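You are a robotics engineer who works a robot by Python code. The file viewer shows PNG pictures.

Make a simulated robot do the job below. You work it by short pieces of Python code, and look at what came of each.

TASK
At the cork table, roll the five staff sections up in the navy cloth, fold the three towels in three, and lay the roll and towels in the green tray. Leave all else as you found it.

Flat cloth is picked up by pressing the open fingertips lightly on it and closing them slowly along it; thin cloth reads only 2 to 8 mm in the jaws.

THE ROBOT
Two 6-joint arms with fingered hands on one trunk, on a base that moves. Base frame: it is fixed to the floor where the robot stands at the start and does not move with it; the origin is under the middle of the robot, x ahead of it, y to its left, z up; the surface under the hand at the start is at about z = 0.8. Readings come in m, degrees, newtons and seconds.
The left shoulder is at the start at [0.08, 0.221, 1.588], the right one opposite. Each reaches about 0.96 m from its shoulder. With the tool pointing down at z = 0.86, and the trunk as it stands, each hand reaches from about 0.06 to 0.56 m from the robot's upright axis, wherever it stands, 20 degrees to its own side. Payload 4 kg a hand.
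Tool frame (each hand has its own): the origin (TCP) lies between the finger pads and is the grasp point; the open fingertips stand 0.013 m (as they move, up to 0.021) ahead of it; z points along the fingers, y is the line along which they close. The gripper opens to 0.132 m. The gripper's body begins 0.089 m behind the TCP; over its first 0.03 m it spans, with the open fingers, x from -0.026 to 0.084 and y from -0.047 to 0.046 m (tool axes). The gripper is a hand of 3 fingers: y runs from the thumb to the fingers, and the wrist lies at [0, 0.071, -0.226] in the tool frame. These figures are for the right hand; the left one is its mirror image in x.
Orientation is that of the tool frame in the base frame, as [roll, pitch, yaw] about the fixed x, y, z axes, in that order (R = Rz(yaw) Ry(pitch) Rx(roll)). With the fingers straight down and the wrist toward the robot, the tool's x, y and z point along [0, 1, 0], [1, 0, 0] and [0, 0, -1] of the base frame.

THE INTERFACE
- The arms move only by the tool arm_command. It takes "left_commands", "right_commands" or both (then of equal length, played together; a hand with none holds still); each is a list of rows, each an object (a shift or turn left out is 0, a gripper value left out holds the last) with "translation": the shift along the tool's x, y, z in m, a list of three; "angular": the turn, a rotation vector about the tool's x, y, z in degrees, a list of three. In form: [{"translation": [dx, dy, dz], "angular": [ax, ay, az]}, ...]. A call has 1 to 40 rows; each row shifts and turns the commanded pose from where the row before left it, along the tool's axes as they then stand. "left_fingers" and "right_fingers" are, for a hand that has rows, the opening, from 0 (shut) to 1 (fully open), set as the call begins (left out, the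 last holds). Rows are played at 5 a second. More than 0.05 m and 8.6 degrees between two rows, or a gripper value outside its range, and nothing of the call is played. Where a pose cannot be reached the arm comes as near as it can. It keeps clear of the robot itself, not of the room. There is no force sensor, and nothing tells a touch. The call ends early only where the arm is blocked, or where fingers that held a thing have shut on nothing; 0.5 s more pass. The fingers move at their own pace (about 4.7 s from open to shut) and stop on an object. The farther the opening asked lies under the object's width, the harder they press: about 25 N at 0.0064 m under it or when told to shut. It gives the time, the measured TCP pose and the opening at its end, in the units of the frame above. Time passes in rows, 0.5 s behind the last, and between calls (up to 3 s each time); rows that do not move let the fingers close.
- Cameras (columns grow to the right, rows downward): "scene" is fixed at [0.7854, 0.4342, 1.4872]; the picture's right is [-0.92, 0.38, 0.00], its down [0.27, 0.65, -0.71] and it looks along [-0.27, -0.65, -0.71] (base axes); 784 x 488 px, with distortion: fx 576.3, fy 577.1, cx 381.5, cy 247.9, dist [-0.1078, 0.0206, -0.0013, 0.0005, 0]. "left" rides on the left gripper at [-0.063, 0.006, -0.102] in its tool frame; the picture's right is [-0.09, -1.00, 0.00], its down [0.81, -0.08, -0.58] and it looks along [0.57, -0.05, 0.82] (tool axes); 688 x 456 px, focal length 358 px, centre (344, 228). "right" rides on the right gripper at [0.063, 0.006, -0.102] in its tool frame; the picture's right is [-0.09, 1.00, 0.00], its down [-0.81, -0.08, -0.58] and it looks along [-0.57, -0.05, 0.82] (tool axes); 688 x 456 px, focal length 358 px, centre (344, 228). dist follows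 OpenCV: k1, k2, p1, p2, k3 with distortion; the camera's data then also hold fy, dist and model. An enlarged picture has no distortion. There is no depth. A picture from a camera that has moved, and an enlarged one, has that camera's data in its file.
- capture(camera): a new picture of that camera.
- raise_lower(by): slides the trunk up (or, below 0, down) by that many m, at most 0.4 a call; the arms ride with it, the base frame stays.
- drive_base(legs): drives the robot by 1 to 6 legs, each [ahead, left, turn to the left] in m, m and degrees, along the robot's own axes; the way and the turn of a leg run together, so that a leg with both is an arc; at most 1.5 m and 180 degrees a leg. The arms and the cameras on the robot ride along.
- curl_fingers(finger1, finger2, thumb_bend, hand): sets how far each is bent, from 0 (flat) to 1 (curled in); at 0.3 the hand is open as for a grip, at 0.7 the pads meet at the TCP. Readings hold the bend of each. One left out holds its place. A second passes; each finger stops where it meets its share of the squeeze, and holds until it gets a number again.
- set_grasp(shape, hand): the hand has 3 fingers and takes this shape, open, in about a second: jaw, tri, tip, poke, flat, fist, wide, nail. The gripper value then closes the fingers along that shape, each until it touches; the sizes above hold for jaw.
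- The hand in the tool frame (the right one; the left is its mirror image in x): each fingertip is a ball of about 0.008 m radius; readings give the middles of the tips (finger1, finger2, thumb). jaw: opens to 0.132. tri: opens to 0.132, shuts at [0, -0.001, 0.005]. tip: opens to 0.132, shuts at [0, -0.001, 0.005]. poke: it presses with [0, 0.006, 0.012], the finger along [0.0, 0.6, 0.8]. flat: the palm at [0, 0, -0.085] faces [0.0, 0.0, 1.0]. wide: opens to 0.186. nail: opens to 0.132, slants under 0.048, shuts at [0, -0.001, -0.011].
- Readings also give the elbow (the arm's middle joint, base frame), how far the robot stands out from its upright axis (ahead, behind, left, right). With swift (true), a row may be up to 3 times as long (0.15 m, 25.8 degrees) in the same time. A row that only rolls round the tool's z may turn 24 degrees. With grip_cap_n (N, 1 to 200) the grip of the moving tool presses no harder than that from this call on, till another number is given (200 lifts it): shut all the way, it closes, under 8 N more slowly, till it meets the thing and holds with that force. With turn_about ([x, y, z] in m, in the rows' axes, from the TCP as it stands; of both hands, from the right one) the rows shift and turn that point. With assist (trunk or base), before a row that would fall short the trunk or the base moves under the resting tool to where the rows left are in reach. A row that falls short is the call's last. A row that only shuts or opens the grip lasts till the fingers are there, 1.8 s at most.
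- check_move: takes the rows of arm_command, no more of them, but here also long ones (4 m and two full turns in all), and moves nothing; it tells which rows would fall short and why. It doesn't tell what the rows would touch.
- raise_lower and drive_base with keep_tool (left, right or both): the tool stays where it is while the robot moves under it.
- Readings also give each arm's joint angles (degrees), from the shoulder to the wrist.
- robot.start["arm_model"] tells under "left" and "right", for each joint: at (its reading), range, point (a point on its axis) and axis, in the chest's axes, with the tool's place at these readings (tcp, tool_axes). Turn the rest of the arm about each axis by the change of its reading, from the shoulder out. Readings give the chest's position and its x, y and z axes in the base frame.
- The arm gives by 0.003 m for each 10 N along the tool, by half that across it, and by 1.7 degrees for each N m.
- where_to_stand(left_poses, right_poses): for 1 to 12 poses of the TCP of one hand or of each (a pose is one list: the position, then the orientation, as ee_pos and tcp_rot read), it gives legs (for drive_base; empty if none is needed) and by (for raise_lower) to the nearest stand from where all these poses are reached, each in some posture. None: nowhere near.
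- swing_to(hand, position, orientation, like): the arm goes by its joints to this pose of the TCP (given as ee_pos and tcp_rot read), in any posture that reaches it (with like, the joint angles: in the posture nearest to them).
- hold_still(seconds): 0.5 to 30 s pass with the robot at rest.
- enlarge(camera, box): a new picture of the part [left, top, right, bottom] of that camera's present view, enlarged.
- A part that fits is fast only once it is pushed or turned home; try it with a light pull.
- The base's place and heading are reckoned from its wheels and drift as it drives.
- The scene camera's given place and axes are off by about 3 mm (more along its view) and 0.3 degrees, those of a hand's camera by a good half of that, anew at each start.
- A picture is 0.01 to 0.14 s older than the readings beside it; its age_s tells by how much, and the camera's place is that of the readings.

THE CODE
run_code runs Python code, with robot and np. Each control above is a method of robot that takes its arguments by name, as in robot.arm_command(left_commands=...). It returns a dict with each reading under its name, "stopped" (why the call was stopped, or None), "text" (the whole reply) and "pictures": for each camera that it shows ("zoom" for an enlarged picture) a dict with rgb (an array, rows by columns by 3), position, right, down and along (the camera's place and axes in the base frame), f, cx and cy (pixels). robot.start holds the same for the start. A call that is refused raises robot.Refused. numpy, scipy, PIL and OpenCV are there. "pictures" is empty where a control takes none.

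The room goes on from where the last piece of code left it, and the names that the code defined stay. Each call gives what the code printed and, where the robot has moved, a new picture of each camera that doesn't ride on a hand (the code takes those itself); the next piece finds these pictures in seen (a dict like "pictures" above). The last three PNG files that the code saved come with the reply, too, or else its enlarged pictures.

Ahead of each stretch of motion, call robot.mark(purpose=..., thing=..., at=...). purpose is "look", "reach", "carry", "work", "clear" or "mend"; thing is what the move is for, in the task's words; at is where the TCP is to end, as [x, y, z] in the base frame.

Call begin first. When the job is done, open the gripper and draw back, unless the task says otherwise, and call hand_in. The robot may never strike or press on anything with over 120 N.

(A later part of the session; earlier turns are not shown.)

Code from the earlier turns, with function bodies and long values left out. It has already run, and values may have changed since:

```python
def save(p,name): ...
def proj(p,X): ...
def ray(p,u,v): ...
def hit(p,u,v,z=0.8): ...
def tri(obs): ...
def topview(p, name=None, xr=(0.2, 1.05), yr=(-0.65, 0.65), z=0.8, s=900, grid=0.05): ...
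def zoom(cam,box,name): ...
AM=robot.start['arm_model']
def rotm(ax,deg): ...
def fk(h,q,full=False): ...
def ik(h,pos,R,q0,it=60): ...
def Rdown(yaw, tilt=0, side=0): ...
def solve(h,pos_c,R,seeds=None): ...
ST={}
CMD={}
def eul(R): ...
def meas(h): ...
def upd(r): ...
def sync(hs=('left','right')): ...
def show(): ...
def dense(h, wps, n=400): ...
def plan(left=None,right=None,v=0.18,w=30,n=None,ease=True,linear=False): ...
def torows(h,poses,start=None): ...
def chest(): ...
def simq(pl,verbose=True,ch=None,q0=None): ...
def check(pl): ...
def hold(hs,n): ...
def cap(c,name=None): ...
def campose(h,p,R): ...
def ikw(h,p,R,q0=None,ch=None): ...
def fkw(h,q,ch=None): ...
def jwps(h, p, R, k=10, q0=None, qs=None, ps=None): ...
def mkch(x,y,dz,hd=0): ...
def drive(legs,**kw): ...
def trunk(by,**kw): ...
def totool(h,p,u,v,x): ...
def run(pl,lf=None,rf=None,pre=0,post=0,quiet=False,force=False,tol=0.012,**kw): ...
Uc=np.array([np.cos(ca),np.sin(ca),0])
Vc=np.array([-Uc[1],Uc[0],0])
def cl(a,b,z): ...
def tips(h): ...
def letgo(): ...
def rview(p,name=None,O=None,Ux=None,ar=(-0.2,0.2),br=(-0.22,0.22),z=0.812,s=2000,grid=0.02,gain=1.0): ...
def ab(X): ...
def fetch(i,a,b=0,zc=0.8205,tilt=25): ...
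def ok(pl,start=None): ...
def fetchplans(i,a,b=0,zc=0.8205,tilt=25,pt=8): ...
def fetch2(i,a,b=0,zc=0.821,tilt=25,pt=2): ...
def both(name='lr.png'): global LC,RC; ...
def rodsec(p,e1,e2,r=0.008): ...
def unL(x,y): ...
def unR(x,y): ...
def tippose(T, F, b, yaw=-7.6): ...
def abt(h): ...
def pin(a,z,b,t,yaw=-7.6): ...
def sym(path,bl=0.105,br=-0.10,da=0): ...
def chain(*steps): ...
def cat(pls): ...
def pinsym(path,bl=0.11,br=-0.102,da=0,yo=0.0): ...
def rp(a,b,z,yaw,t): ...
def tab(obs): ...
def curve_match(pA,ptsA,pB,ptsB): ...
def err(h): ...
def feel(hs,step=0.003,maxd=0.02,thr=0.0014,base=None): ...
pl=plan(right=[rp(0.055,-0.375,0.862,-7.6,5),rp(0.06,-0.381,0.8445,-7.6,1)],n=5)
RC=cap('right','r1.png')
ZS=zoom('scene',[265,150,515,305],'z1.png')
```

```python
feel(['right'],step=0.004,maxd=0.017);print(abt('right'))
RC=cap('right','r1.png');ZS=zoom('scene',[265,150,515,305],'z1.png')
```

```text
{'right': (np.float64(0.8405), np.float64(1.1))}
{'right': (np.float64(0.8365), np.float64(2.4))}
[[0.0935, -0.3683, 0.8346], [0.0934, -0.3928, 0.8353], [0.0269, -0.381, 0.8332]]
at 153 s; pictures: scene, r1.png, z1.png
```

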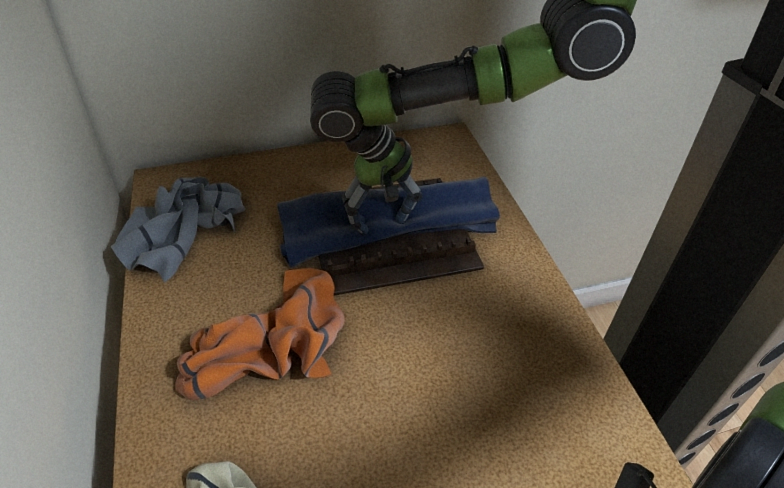

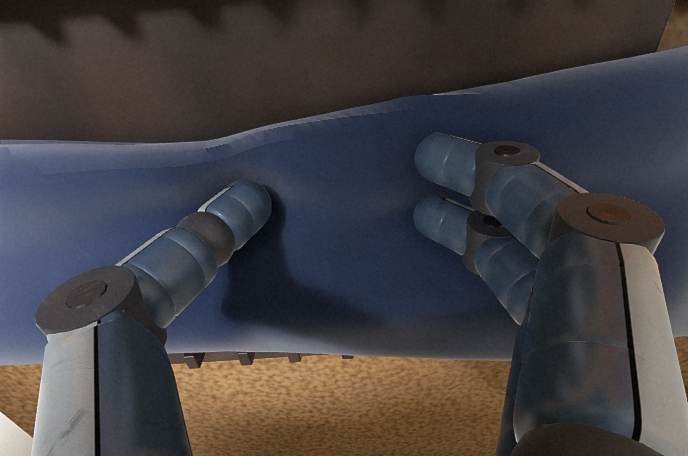

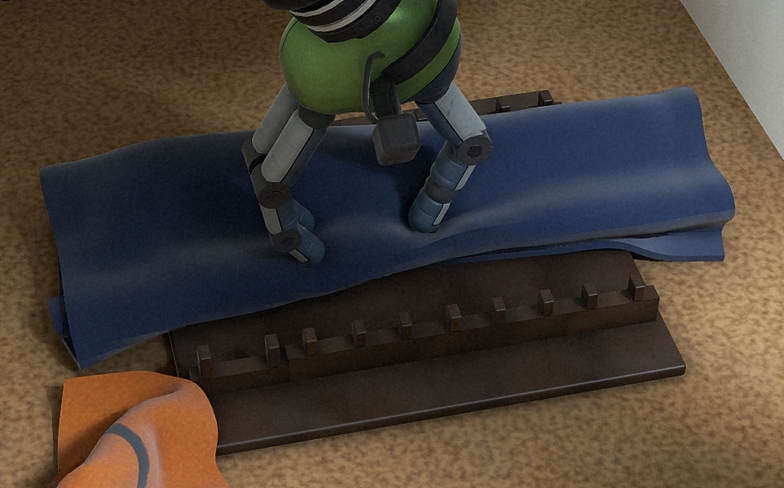

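```python
run(hold(['right'],2),rf=0,grip_cap_n=20);print(abt('right'))
RC=cap('right','r0.png')
pl=plan(right=[rp(0.058,-0.384,0.856,-7.6,5),rp(0.056,-0.395,0.878,-7.6,10)],n=5);print(ok(pl))
run(pl)
RC=cap('right','r1.png');ZS=zoom('scene',[265,150,515,305],'z1.png')
```

```text
t 156.7 stopped None base [0.176, 0.1067, 0.3] chest z 1.5581
  left [0.613 0.407 0.97 ] [147.2, 0.1, 74.9] w 0.0367 q [17.5, -10.9, 0.0, 109.8, -4.0, -104.9, -33.6] err [0.  0.4 0. ]
  right [ 0.509 -0.226  0.838] [179.0, -0.1, 82.4] w 0.0087 q [21.4, -3.4, 0.0, 80.1, -9.2, -114.5, -14.6] err [0.8 0.3 1.8]
[[0.0625, -0.3689, 0.8328], [0.066, -0.3926, 0.8359], [0.0432, -0.38, 0.8355]]
OK
t 158.1 stopped None base [0.176, 0.1067, 0.3] chest z 1.5581
  left [0.614 0.406 0.97 ] [147.3, 0.1, 74.9] w 0.0367 q [17.5, -10.8, 0.0, 109.7, -4.0, -105.0, -33.6] err [ 0.3 -0.1  0.1]
  right [ 0.503 -0.24   0.878] [169.9, -0.1, 82.3] w 0.0078 q [25.7, -10.8, 0.0, 95.5, -9.5, -113.0, -19.4] err [ 0.6 -0.2 -0.1]
at 158 s; pictures: scene, r0.png, r1.png, z1.png
```

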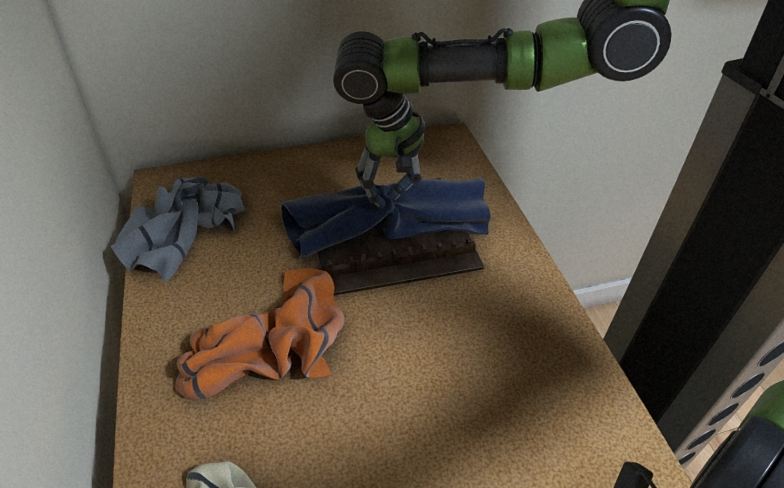

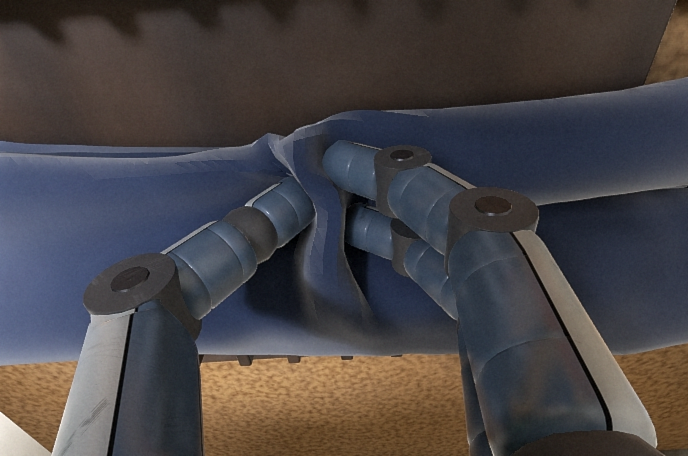

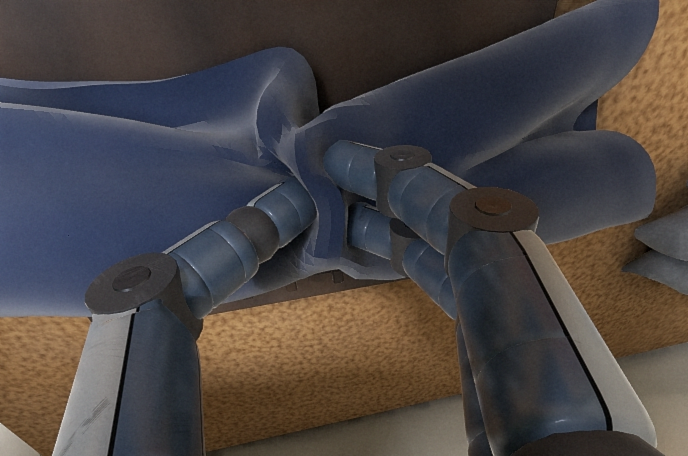

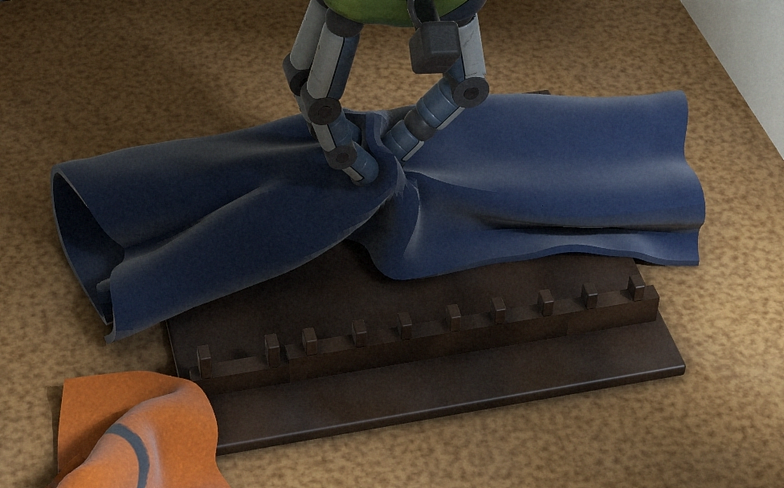

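```python
ZSb=zoom('scene',[270,185,360,265],'z2.png');ZSa=zoom('scene',[380,170,500,250],'z3.png');zoom('right',[480,0,688,240],'z1.png');
```

```text
at 158 s; pictures: z2.png, z3.png, z1.png
```

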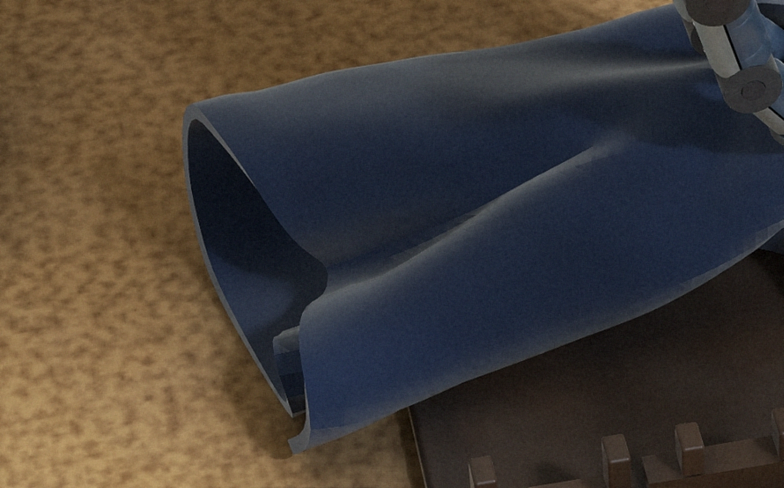

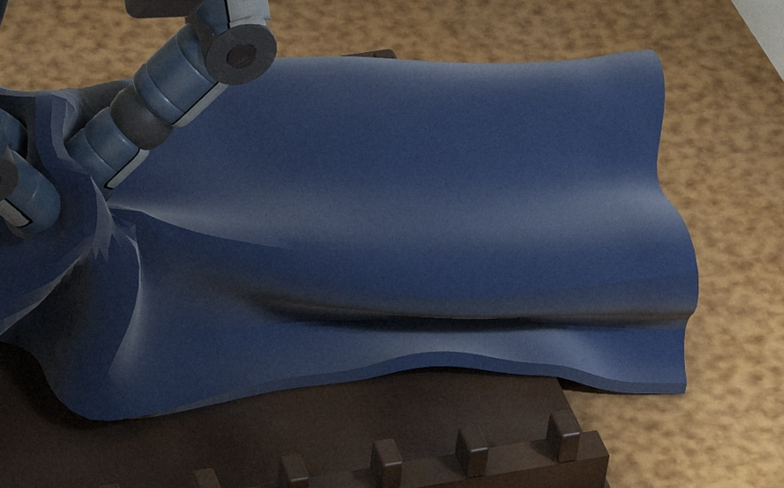

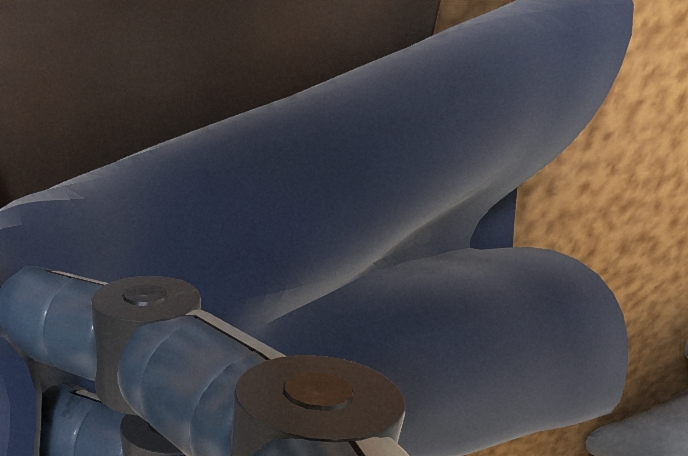

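```python
def rps(a,b,z,yaw,t,s): return (cl(a,b,z),Rdown(yaw,t,s))
pl=plan(right=[rps(0.054,-0.415,0.887,-7.6,12,10),rps(0.052,-0.447,0.878,-7.6,10,26)],v=0.05,w=20);simq(pl);print(ok(pl))
run(pl)
RC=cap('right','r1.png');ZS=zoom('scene',[265,150,515,305],'z1.png')
```

```text
right n 9 maxerr 0.0188@7 qmin [  27.  -10.    0.   78.   -9. -115.  -52.] qmax [  48.    2.    0.   95.   -5. -113.  -21.] maxstep 5.0 end elbow/wrist [[0.29, -0.15, 1.19], [0.51, -0.39, 1.09]]
right hand would fall short: row 6, 7 (row 6: joint 5 at its end (1 is at the shoulder); short by 0.005 m and 2.0 degrees; no clear posture reaches the last pose from here; it does with the base 0.071 m ahead and 0.071 to the left; it does with the tool turned
right n 9 maxerr 0.0188@7 qmin [  27.  -10.    0.   78.   -9. -115.  -52.] qmax [  48.    2.    0.   95.   -5. -113.  -21.] maxstep 5.0 end elbow/wrist [[0.29, -0.15, 1.19], [0.51, -0.39, 1.09]]
Traceback (most recent call last):
  File "code61", line 3, in <module>
    run(pl)
    ~~~^^^^
  File "code14", line 13, in run
    simq(pl);raise RuntimeError(t[:700])
             ^^^^^^^^^^^^^^^^^^^^^^^^^^^
RuntimeError: right hand would fall short: row 6, 7 (row 6: joint 5 at its end (1 is at the shoulder); short by 0.005 m and 2.0 degrees; no clear posture reaches the last pose from here; it does with the base 0.071 m ahead and 0.071 to the left; it does with the tool turned by [10.0, -11.0, -3.0] degrees about the base axes; with assist the robot looks for a place from which the rows are in reach)
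right fingertips at the last pose, as now bent (base frame): [[0.497, -0.278, 0.878], [0.497, -0.301, 0.87], [0.477, -0.288, 0.872]]
at 158 s; pictures: scene
```

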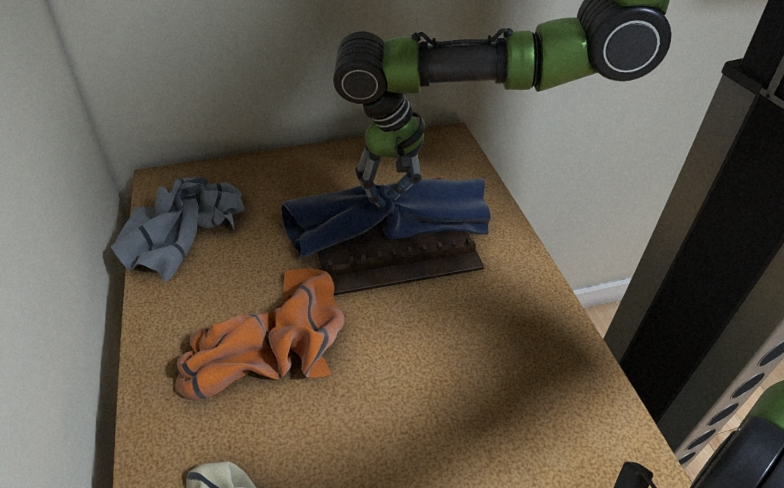

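```python
pl=plan(right=[rps(0.054,-0.415,0.887,-7.6,15,8),rps(0.052,-0.447,0.880,-7.6,18,20)],v=0.05,w=20);simq(pl);print(ok(pl))
run(pl)
RC=cap('right','r1.png');ZS=zoom('scene',[265,150,515,305],'z1.png')
```

```text
right n 8 maxerr 0.0001@7 qmin [  27.  -11.    0.   88.   -9. -113.  -51.] qmax [  49.   -5.    0.   97.   -3. -111.  -21.] maxstep 5.0 end elbow/wrist [[0.26, -0.12, 1.18], [0.48, -0.37, 1.1]]
OK
t 160.1 stopped None base [0.176, 0.1067, 0.3] chest z 1.5581
  left [0.613 0.406 0.97 ] [147.2, 0.1, 74.9] w 0.0367 q [17.5, -10.9, 0.0, 109.7, -4.0, -104.9, -33.6] err [0.2 0.  0.1]
  right [ 0.492 -0.291  0.881] [161.0, -19.1, 88.7] w 0.0072 q [48.8, -5.1, 0.0, 88.6, -3.5, -111.3, -51.3] err [0.1 0.1 0.7]
at 160 s; pictures: scene, r1.png, z1.png
```

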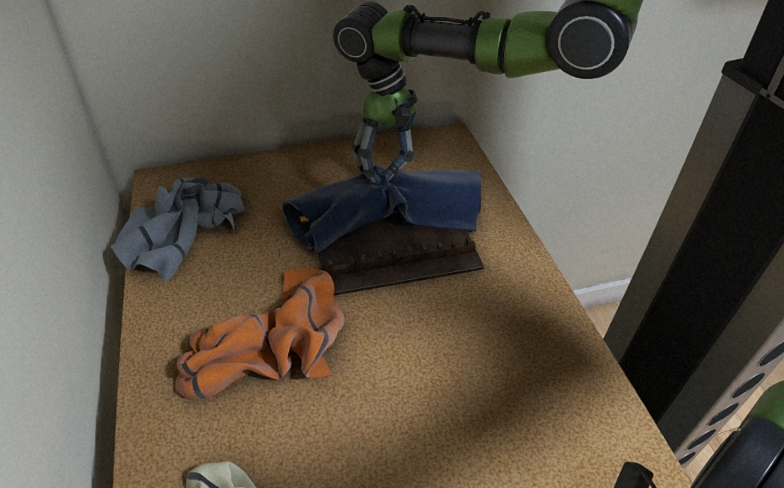

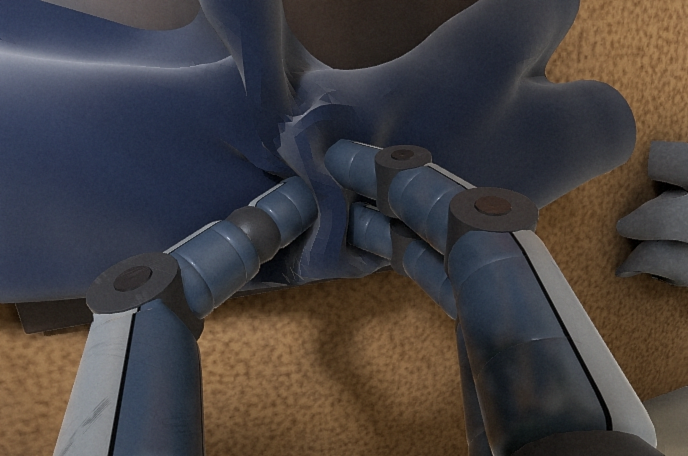

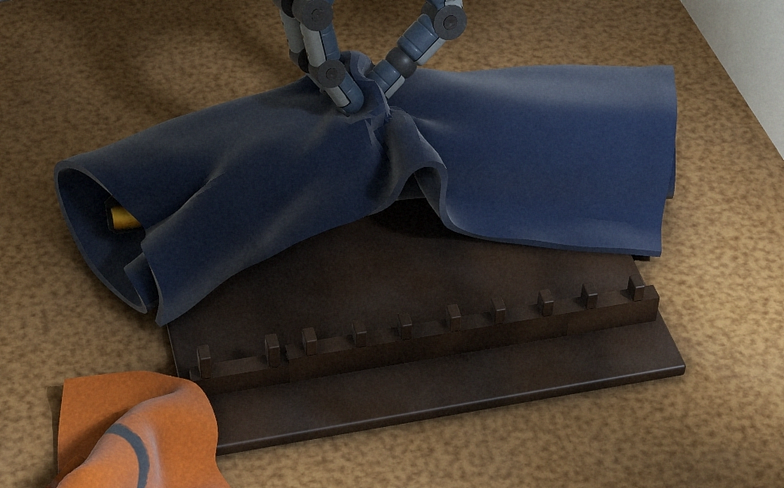

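```python
pl=plan(right=[rps(0.05,-0.49,0.888,-7.6,15,10),rps(0.048,-0.54,0.868,-7.6,10,0)],v=0.07,w=20);simq(pl);print(ok(pl))
run(pl)
RC=cap('right','r1.png');ZS=zoom('scene',[265,130,515,285],'z1.png')
```

```text
right n 10 maxerr 0.0002@1 qmin [  48.   -5.    0.   83.  -20. -111.  -51.] qmax [  49.   -0.    0.   90.   -4. -106.  -42.] maxstep 2.0 end elbow/wrist [[0.28, -0.14, 1.18], [0.51, -0.39, 1.1]]
OK
t 162.6 stopped None base [0.176, 0.1067, 0.3] chest z 1.5582
  left [0.613 0.407 0.969] [147.2, 0.1, 74.9] w 0.0367 q [17.5, -10.9, 0.0, 109.8, -4.0, -104.9, -33.6] err [ 0.1  0.6 -0.2]
  right [ 0.476 -0.381  0.87 ] [170.0, -0.3, 82.5] w 0.0072 q [48.1, -0.6, 0.0, 83.8, -19.4, -106.1, -42.1] err [0.7 1.4 1.8]
at 163 s; pictures: scene, r1.png, z1.png
```

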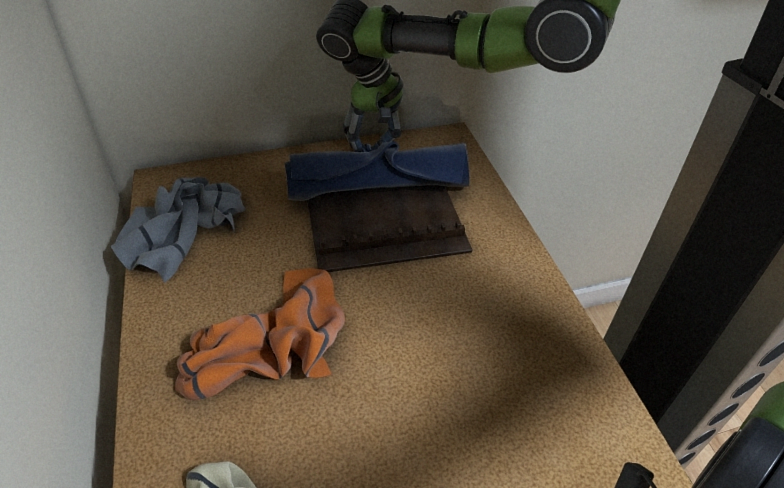

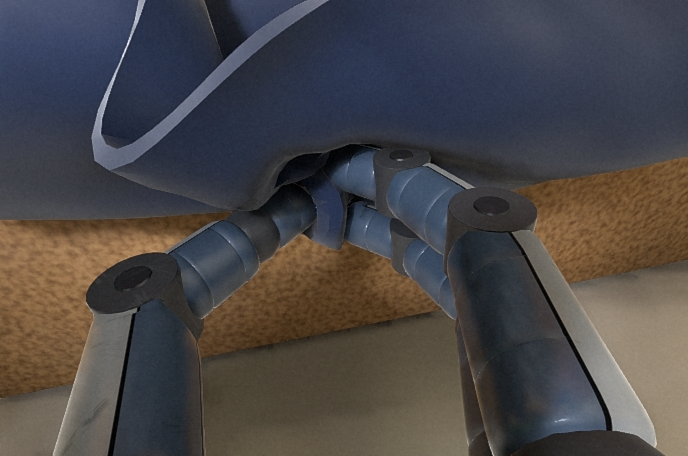

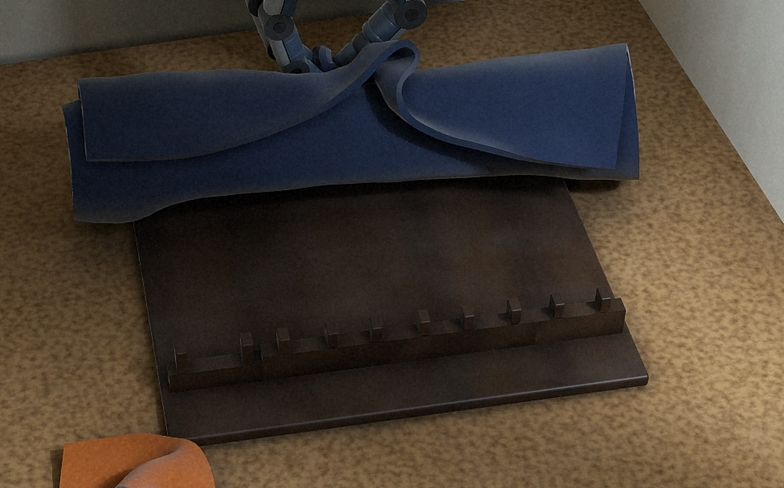

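```python
print('rack near-left',ab(hit(ZS,648,378,0.808)),'far-left',ab(hit(ZS,172,440,0.808)))
for uv in[(77,220),(130,220),(200,200),(350,186),(500,180),(638,178)]: print(uv,[ab(hit(ZS,*uv,z))[:2] for z in(0.81,0.83,0.85)])
for uv in[(80,80),(300,72),(627,45),(88,160),(615,167)]: print(uv,[ab(hit(ZS,*uv,z))[:2] for z in(0.85,0.87,0.89)])
print('edge apex',tab([(RC,103,160),(ZS,412,48)]))
print(abt('right'))
ZSb=zoom('scene',[275,135,355,205],'z2.png');ZSa=zoom('scene',[400,130,480,200],'z3.png')
```

```text
rack near-left [-0.073 -0.302  0.808] far-left [ 0.181 -0.323  0.808]
(77, 220) [array([ 0.203, -0.508]), array([ 0.204, -0.484]), array([ 0.206, -0.46 ])]
(130, 220) [array([ 0.173, -0.5  ]), array([ 0.175, -0.476]), array([ 0.177, -0.452])]
(200, 200) [array([ 0.13 , -0.508]), array([ 0.133, -0.484]), array([ 0.137, -0.459])]
(350, 186) [array([ 0.041, -0.497]), array([ 0.047, -0.474]), array([ 0.053, -0.45 ])]
(500, 180) [array([-0.047, -0.48 ]), array([-0.039, -0.456]), array([-0.03 , -0.433])]
(638, 178) [array([-0.128, -0.46 ]), array([-0.117, -0.438]), array([-0.106, -0.415])]
(80, 80) [array([ 0.185, -0.589]), array([ 0.187, -0.561]), array([ 0.188, -0.532])]
(300, 72) [array([ 0.055, -0.563]), array([ 0.061, -0.535]), array([ 0.067, -0.508])]
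(627, 45) [array([-0.146, -0.538]), array([-0.134, -0.512]), array([-0.121, -0.485])]
(88, 160) [array([ 0.192, -0.511]), array([ 0.193, -0.485]), array([ 0.195, -0.459])]
(615, 167) [array([-0.097, -0.427]), array([-0.086, -0.404]), array([-0.075, -0.381])]
edge apex (array([ 0.002, -0.5  ,  0.901]), np.float64(0.0017))
[[0.0511, -0.5264, 0.8658], [0.0547, -0.5501, 0.8671], [0.0334, -0.538, 0.8642]]
at 163 s; pictures: z2.png, z3.png
```

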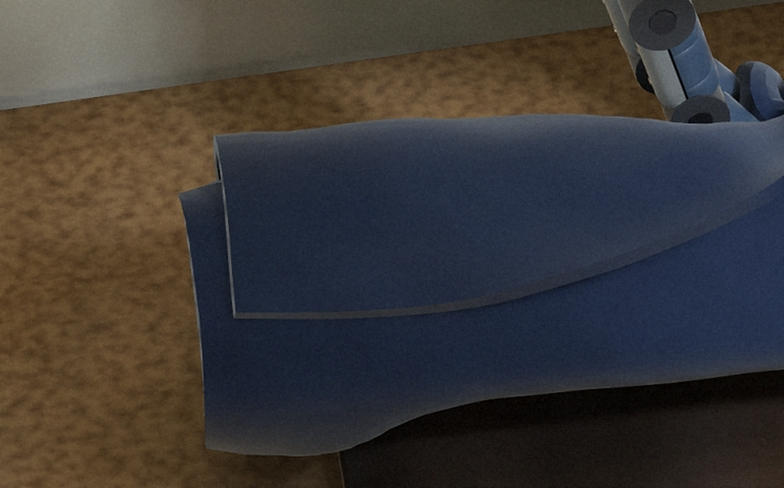

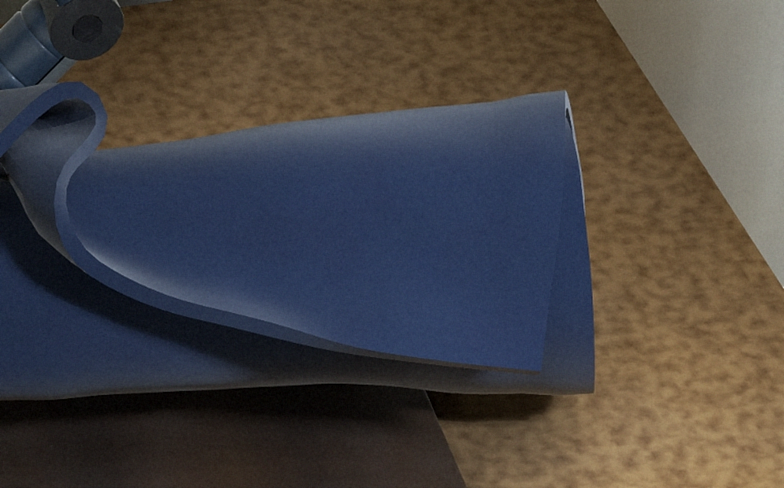

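```python
def Rl(yaw,fwd=0,lf=0): return rotm(Vc,-fwd)@rotm(Uc,lf)@Rdown(yaw,0)
def rl(a,b,z,yaw,fwd=0,lf=0): return (cl(a,b,z),Rl(yaw,fwd,lf))
print(np.abs(Rl(-7.6,10)-Rdown(-7.6,10)).max())
st=[dict(right=[rl(0.047,-0.528,0.905,-7.6,13,-4),rl(0.046,-0.503,0.935,-7.6,17,-10),rl(0.045,-0.495,0.955,-7.6,19,-14)],v=0.06,w=20),
    dict(right=[rl(0.04,-0.40,0.957,-20,21,-10),rl(0.03,-0.25,0.955,-55,22,0),rl(0.025,-0.10,0.935,-88,16,5),rl(0.02,-0.008,0.91,-97.6,10,5)],v=0.14,w=25)]
PL=chain(*st);full=cat(PL);o=simq(full);print(ok(full));print(o['right'][0][::3].round())
if ok(full)=='OK':
    run(plan(**st[0]),rf=0,grip_cap_n=25)
    RC=cap('right','r1.png');ZS=zoom('scene',[265,110,515,265],'z1.png')
```

```text
2.7755575615628914e-17
right n 37 maxerr 0.0001@11 qmin [ -39.  -29.    0.   83.  -21. -113.  -42.] qmax [ 48.  -0.   0. 120.  39. -50. 120.] maxstep 7.0 end elbow/wrist [[0.21, -0.15, 1.19], [0.47, 0.06, 1.13]]
OK
[[  48.   -0.    0.   83.  -20. -106.  -42.]
 [  46.   -5.    0.   93.  -20. -108.  -40.]
 [  42.  -10.    0.  102.  -20. -109.  -34.]
 [  38.  -15.    0.  110.  -21. -109.  -28.]
 [  35.  -17.    0.  113.  -17. -111.  -22.]
 [  26.  -22.    0.  117.   -5. -113.   -3.]
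 [  20.  -24.    0.  119.    8. -112.   15.]
 [  14.  -27.    0.  120.   21. -106.   32.]
 [   6.  -29.    0.  120.   31.  -96.   49.]
 [  -6.  -28.    0.  118.   37.  -83.   68.]
 [ -19.  -26.    0.  114.   39.  -68.   87.]
 [ -32.  -21.    0.  108.   35.  -55.  107.]
 [ -39.  -15.    0.  101.   31.  -50.  120.]]
t 165.8 stopped None base [0.176, 0.1067, 0.3] chest z 1.5581
  left [0.613 0.406 0.97 ] [147.3, 0.1, 74.9] w 0.0367 q [17.5, -10.8, 0.0, 109.7, -4.0, -105.0, -33.6] err [ 0.2 -0.2  0.1]
  right [ 0.478 -0.338  0.956] [160.5, 13.3, 77.7] w 0.0068 q [37.5, -15.6, 0.0, 111.8, -21.3, -108.8, -27.3] err [-0.2 -0.5  0.5]
at 166 s; pictures: scene, r1.png, z1.png
```

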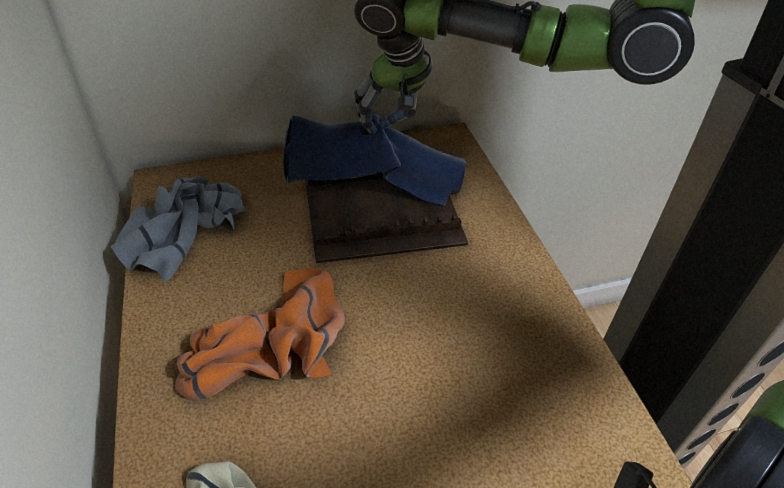

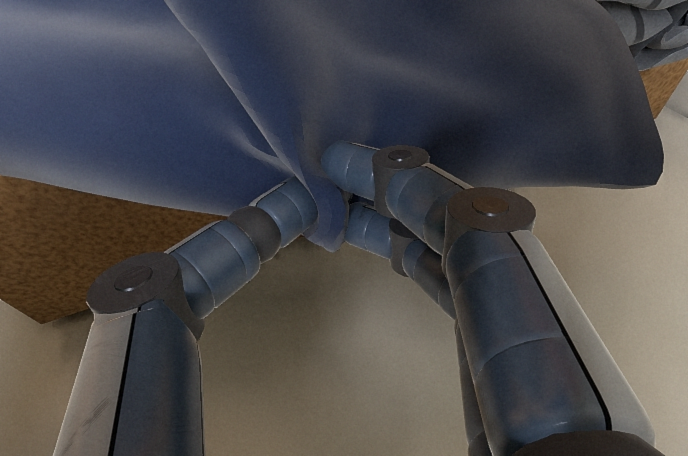

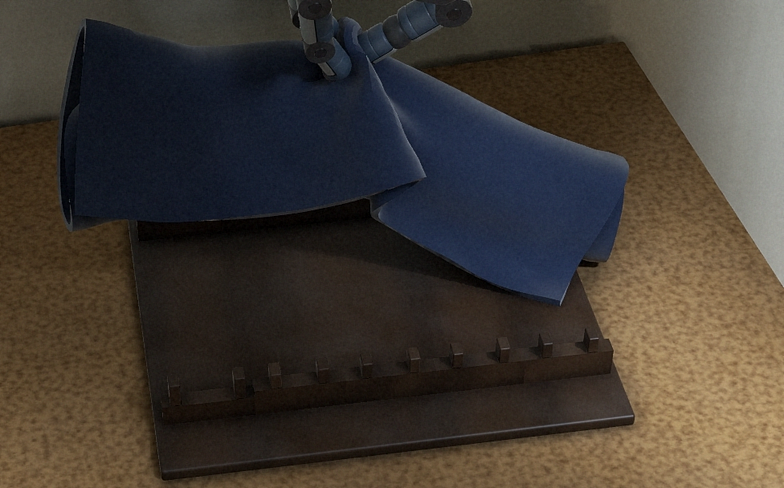

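```python
print('rack near-left',ab(hit(ZS,634,419,0.808)),'far-left',ab(hit(ZS,164,474,0.808)))
ZSb=zoom('scene',[275,110,365,195],'z2.png');ZSa=zoom('scene',[385,135,485,215],'z3.png')
print('far top corner',tab([(RC,661,183),(ZS,84,20)]))
zoom('right',[0,100,330,330],'z1.png');
```

```text
rack near-left [-0.072 -0.319  0.808] far-left [ 0.182 -0.344  0.808]
far top corner (array([ 0.178, -0.524,  0.974]), np.float64(0.0001))
at 166 s; pictures: z2.png, z3.png, z1.png
```

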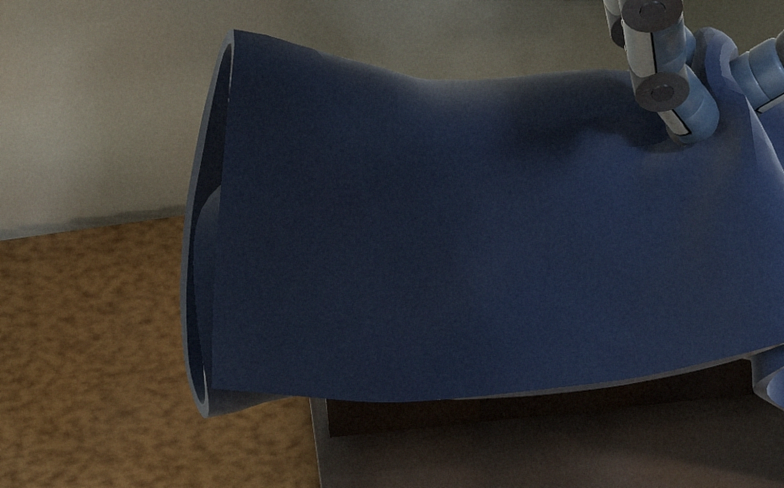

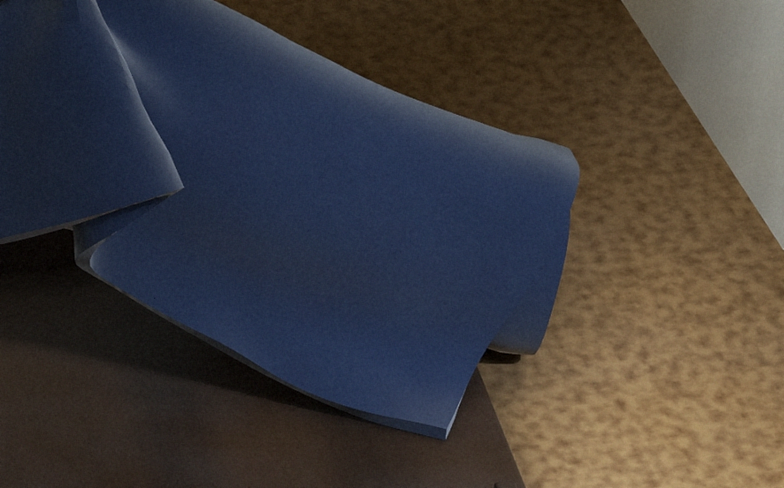

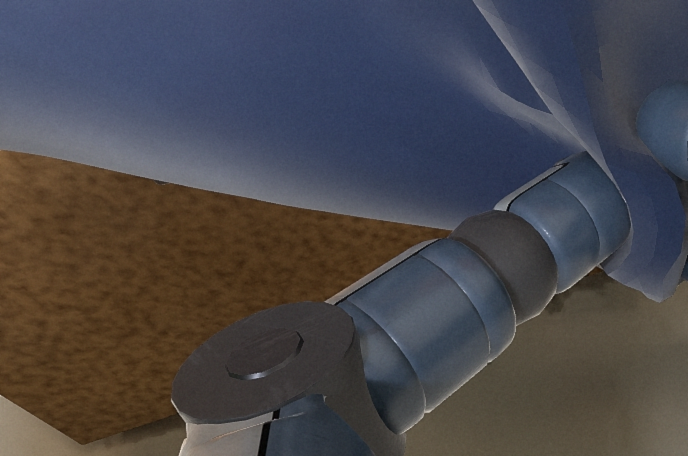

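```python
for lean in(1.0,0.8,0.6):
    w=[rl(0.028,-0.42,0.957,22,19*lean,-8),rl(0.005,-0.34,0.96,50,17*lean,0),rl(0.01,-0.22,0.958,68,15*lean,5),rl(0.03,-0.10,0.95,78,14*lean,10),rl(0.04,0.015,0.935,82.4,14*lean,14)]
    pl=plan(right=w,v=0.11,w=22);o=simq(pl);print(ok(pl))
```

```text
right n 36 maxerr 0.0002@1 qmin [ -52.  -31.    0.   93.  -32. -112.  -49.] qmax [  37.   -0.    0.  122.  -21. -100.  -28.] maxstep 5.0 end elbow/wrist [[0.28, -0.08, 1.18], [0.49, 0.19, 1.16]]
OK
right n 36 maxerr 0.0002@1 qmin [ -51.  -29.    0.   93.  -33. -113.  -52.] qmax [  37.    1.    0.  121.  -22. -104.  -28.] maxstep 5.0 end elbow/wrist [[0.28, -0.08, 1.18], [0.5, 0.19, 1.17]]
OK
right n 36 maxerr 0.0002@1 qmin [ -49.  -27.    0.   92.  -33. -115.  -55.] qmax [  37.    2.    0.  120.  -22. -108.  -28.] maxstep 5.0 end elbow/wrist [[0.29, -0.08, 1.18], [0.51, 0.19, 1.17]]
OK
at 166 s; pictures: scene
```

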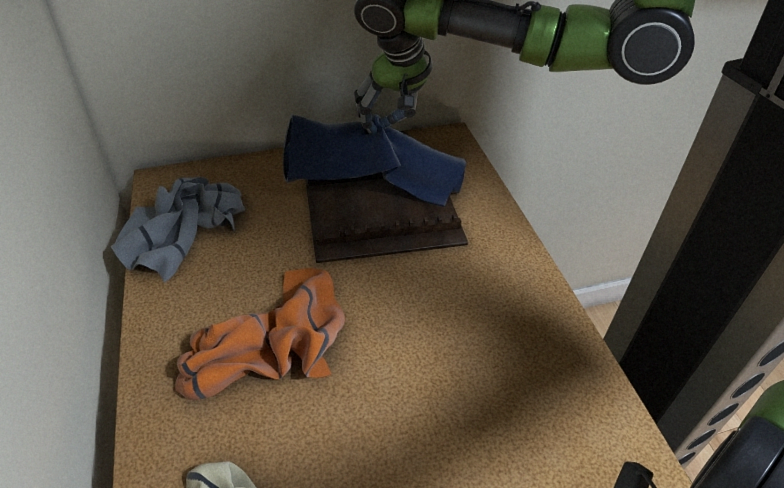

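```python
robot.mark(purpose='mend',thing='roll',at=cl(0.04,0.015,0.91).tolist())
lean=0.8
w=[rl(0.028,-0.42,0.957,22,19*lean,-8),rl(0.005,-0.34,0.96,50,17*lean,0),rl(0.008,-0.27,0.96,62,15*lean,3)]
run(plan(right=w,v=0.11,w=22))
RC=cap('right','r1.png');ZS=zoom('scene',[290,120,560,300],'z1.png')
```

```text
t 171.0 stopped None base [0.176, 0.1067, 0.3] chest z 1.5581
  left [0.613 0.406 0.97 ] [147.2, 0.1, 74.9] w 0.0367 q [17.5, -10.8, 0.0, 109.7, -4.0, -104.9, -33.6] err [-0.1  0.   0.1]
  right [ 0.471 -0.109  0.961] [172.8, 10.3, 151.6] w 0.0065 q [-16.9, -27.4, 0.0, 120.7, -31.0, -109.1, -47.7] err [-0.2  0.5  0.6]
at 171 s; pictures: scene, r1.png, z1.png
```

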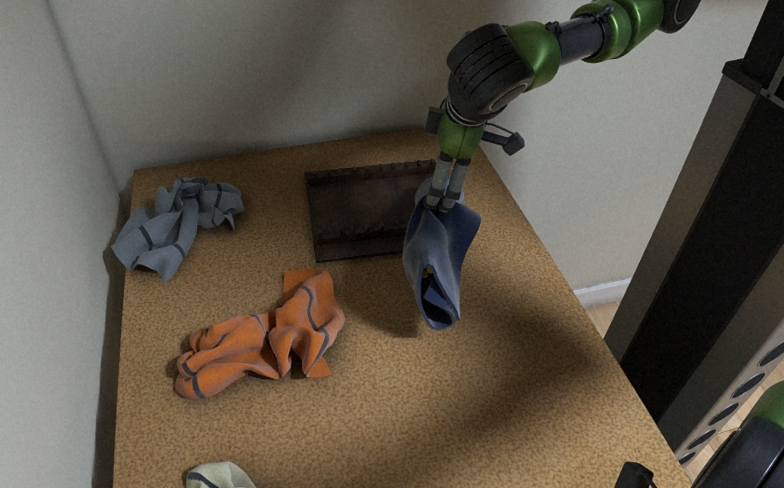

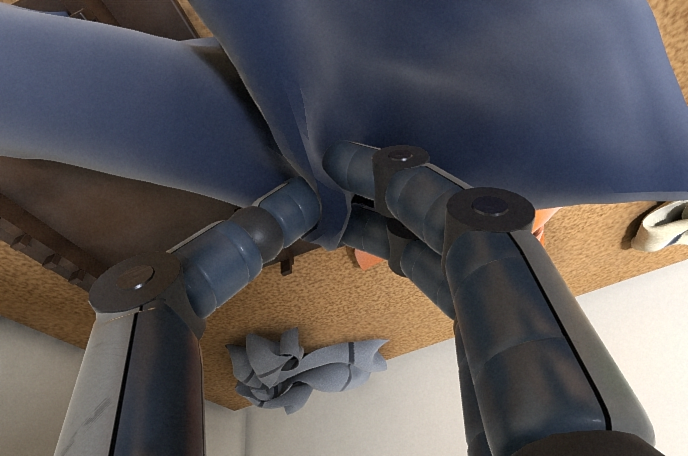

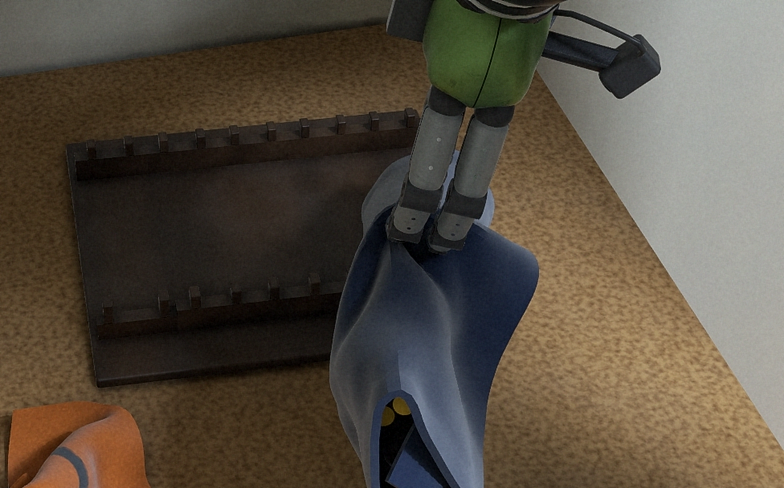

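```python
ZSb=zoom('scene',[385,250,485,340],'z2.png')
w=[rl(0.014,-0.18,0.958,72,12,6),rl(0.025,-0.08,0.95,79,11,9),rl(0.03,0.01,0.935,82.4,11,11)]
run(plan(right=w,v=0.10,w=22))
RC=cap('right','r1.png');ZS=zoom('scene',[330,260,620,488],'z1.png')
```

```text
t 175.5 stopped None base [0.176, 0.1067, 0.3] chest z 1.5581
  left [0.613 0.407 0.969] [147.2, 0.2, 74.9] w 0.0367 q [17.5, -10.9, 0.0, 109.8, -4.0, -104.9, -33.6] err [ 0.1  0.9 -0.2]
  right [0.53  0.166 0.935] [169.0, 10.8, 172.1] w 0.0065 q [-53.1, 0.7, 0.0, 92.8, -24.3, -113.4, -31.8] err [-0.9  0.6  0.4]
at 176 s; pictures: scene, z2.png, r1.png, z1.png
```

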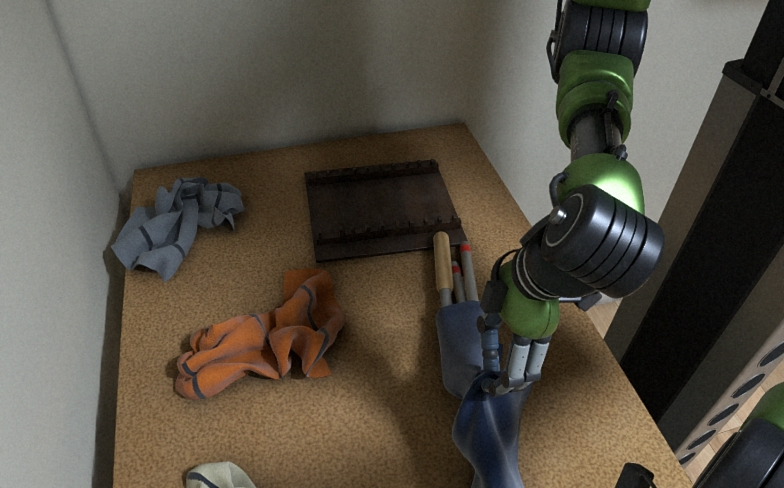

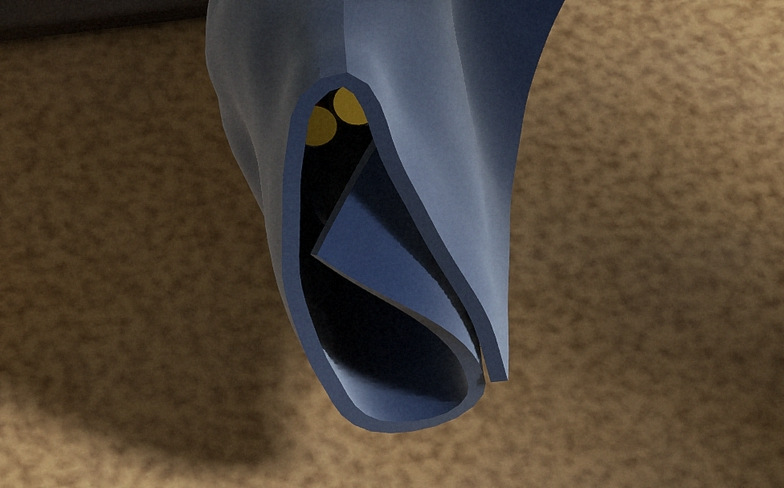

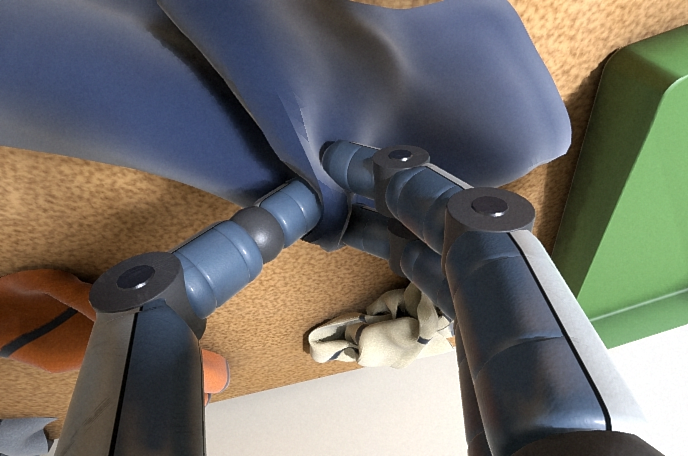

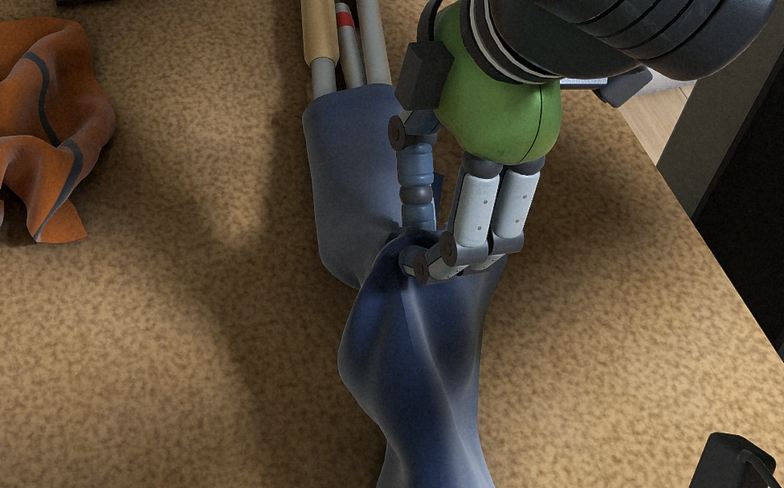

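```python
w=[rl(0.028,-0.005,0.905,82.4,8,6),rl(0.03,-0.012,0.885,82.4,4,3),rl(0.045,-0.012,0.868,82.4,0,0)]
pl=plan(right=w,v=0.05,w=15);print(ok(pl))
run(pl)
RC=cap('right','r1.png');ZS=zoom('scene',[370,215,620,488],'z1.png')
```

```text
OK
t 178.8 stopped None base [0.176, 0.1067, 0.3] chest z 1.5581
  left [0.613 0.407 0.969] [147.2, 0.2, 74.9] w 0.0367 q [17.5, -10.9, 0.0, 109.8, -4.0, -104.9, -33.7] err [ 0.   0.9 -0.3]
  right [0.542 0.142 0.868] [-180.0, 0.1, 172.6] w 0.0065 q [-47.8, 10.8, 0.0, 68.2, -23.2, -111.8, -36.8] err [-0.4  1.1  0.4]
at 179 s; pictures: scene, r1.png, z1.png
```

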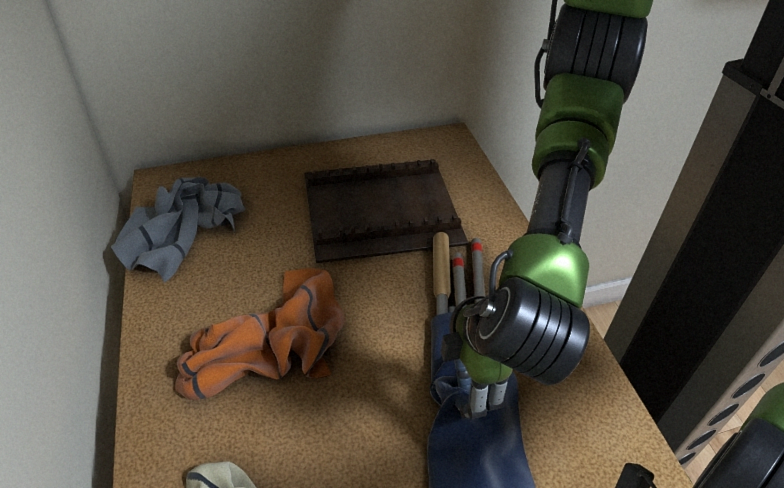

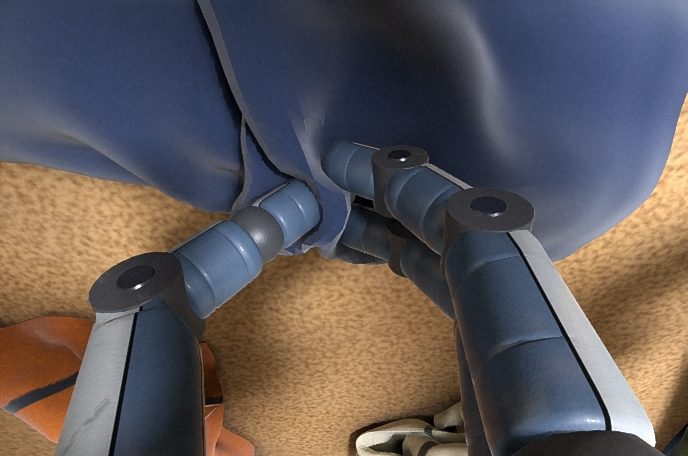

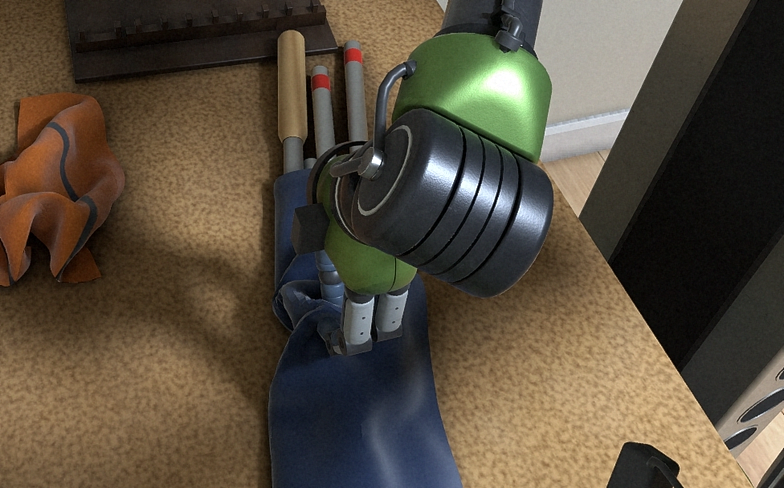

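```python
robot.mark(purpose='mend',thing='staff sections',at=cl(-0.04,-0.26,0.88).tolist())
run(plan(right=[rl(0.047,-0.012,0.872,82.4,1,0),rl(0.05,-0.012,0.91,82.4,8,4)],n=6),rf=0.05,pre=1,quiet=True)
pl=plan(right=[rl(0.04,-0.08,0.93,50,16,3),rl(0.02,-0.17,0.92,5,17,0)],v=0.15,w=35);print(ok(pl))
run(pl)
RC=cap('right','r1.png');ZS=zoom('scene',[370,215,620,488],'z1.png')
```

```text
right hand would fall short: row 2, 3, 4, 5, 7, 8, 10 (row 2: joint 5 at its end (1 is at the shoulder); short by 0.005 m and 2.0 degrees; another posture of the arm reaches the last pose; with assist the robot looks for a place from which the rows are in reac
right n 14 maxerr 0.0349@6 qmin [ -49.  -17.    0.   84.  -26. -115.  -35.] qmax [ -25.    4.    0.  108.    5. -114.   23.] maxstep 6.0 end elbow/wrist [[0.19, -0.14, 1.19], [0.5, 0.0, 1.16]]
Traceback (most recent call last):
  File "code71", line 4, in <module>
    run(pl)
    ~~~^^^^
  File "code14", line 13, in run
    simq(pl);raise RuntimeError(t[:700])
             ^^^^^^^^^^^^^^^^^^^^^^^^^^^
RuntimeError: right hand would fall short: row 2, 3, 4, 5, 7, 8, 10 (row 2: joint 5 at its end (1 is at the shoulder); short by 0.005 m and 2.0 degrees; another posture of the arm reaches the last pose; with assist the robot looks for a place from which the rows are in reach)
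right fingertips at the last pose, as now bent (base frame): [[0.528, 0.003, 0.924], [0.53, -0.021, 0.926], [0.465, -0.015, 0.907]]
at 182 s; pictures: scene
```

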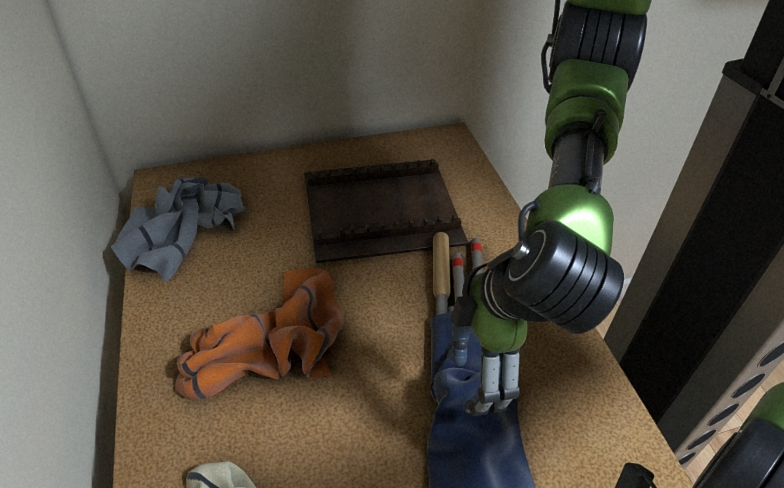

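```python
def ikfree(h,p,R,q0,ch=None):
    sv=AM[h]['range'][5];AM[h]['range'][5]=[-170,170]
    try: return ikw(h,p,R,q0,ch)
    finally: AM[h]['range'][5]=sv
def soften(pl,lim=112,ch=None,q0=None):
    out={}
    c,A=ch or chest()
    for h,poses in pl.items():
        q=np.array((q0 or {}).get(h,ST[h+'_joint angles']),float);o=[]
        for p,R in poses:
            for k in range(12):
                q,e=ikfree(h,p,R,q,ch)
                if abs(q[5])<=lim+0.2: break
                ax=A@fk(h,q,True)[3][5]
                R=rotm(ax,(np.sign(q[5])*lim-q[5])*1.0)@R
            o.append((p,R))
        out[h]=o
    return out
def splan(**kw):
    n=kw.pop('n',None)
    while True:
        pl=soften(plan(n=n,**kw))
        if all(np.linalg.norm(r['angular'])<8.5 for h in pl for r in torows(h,pl[h])): return pl
        n=len(next(iter(pl.values())))+1
pl=splan(right=[rl(0.04,-0.08,0.925,50,16,3),rl(0.02,-0.15,0.92,0,18,0)],v=0.15,w=35);simq(pl);print(ok(pl))
run(pl)
RC=cap('right','r1.png');ZS=zoom('scene',[370,215,620,488],'z1.png')
```

```text
right n 15 maxerr 0.0000@14 qmin [ -49.  -16.    0.   86.  -26. -112.  -35.] qmax [ -28.    3.    0.  107.    9. -112.   30.] maxstep 6.0 end elbow/wrist [[0.19, -0.14, 1.19], [0.5, 0.02, 1.16]]
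OK
t 185.1 stopped None base [0.176, 0.1067, 0.3] chest z 1.5581
  left [0.613 0.407 0.97 ] [147.2, 0.1, 74.9] w 0.0367 q [17.5, -10.8, 0.0, 109.7, -4.0, -104.9, -33.6] err [0.  0.3 0. ]
  right [0.498 0.007 0.92 ] [162.3, 2.2, 89.7] w 0.0507 q [-28.2, -16.8, 0.0, 107.9, 9.3, -111.4, 31.1] err [-1.3 -0.8  0.1]
at 185 s; pictures: scene, r1.png, z1.png
```

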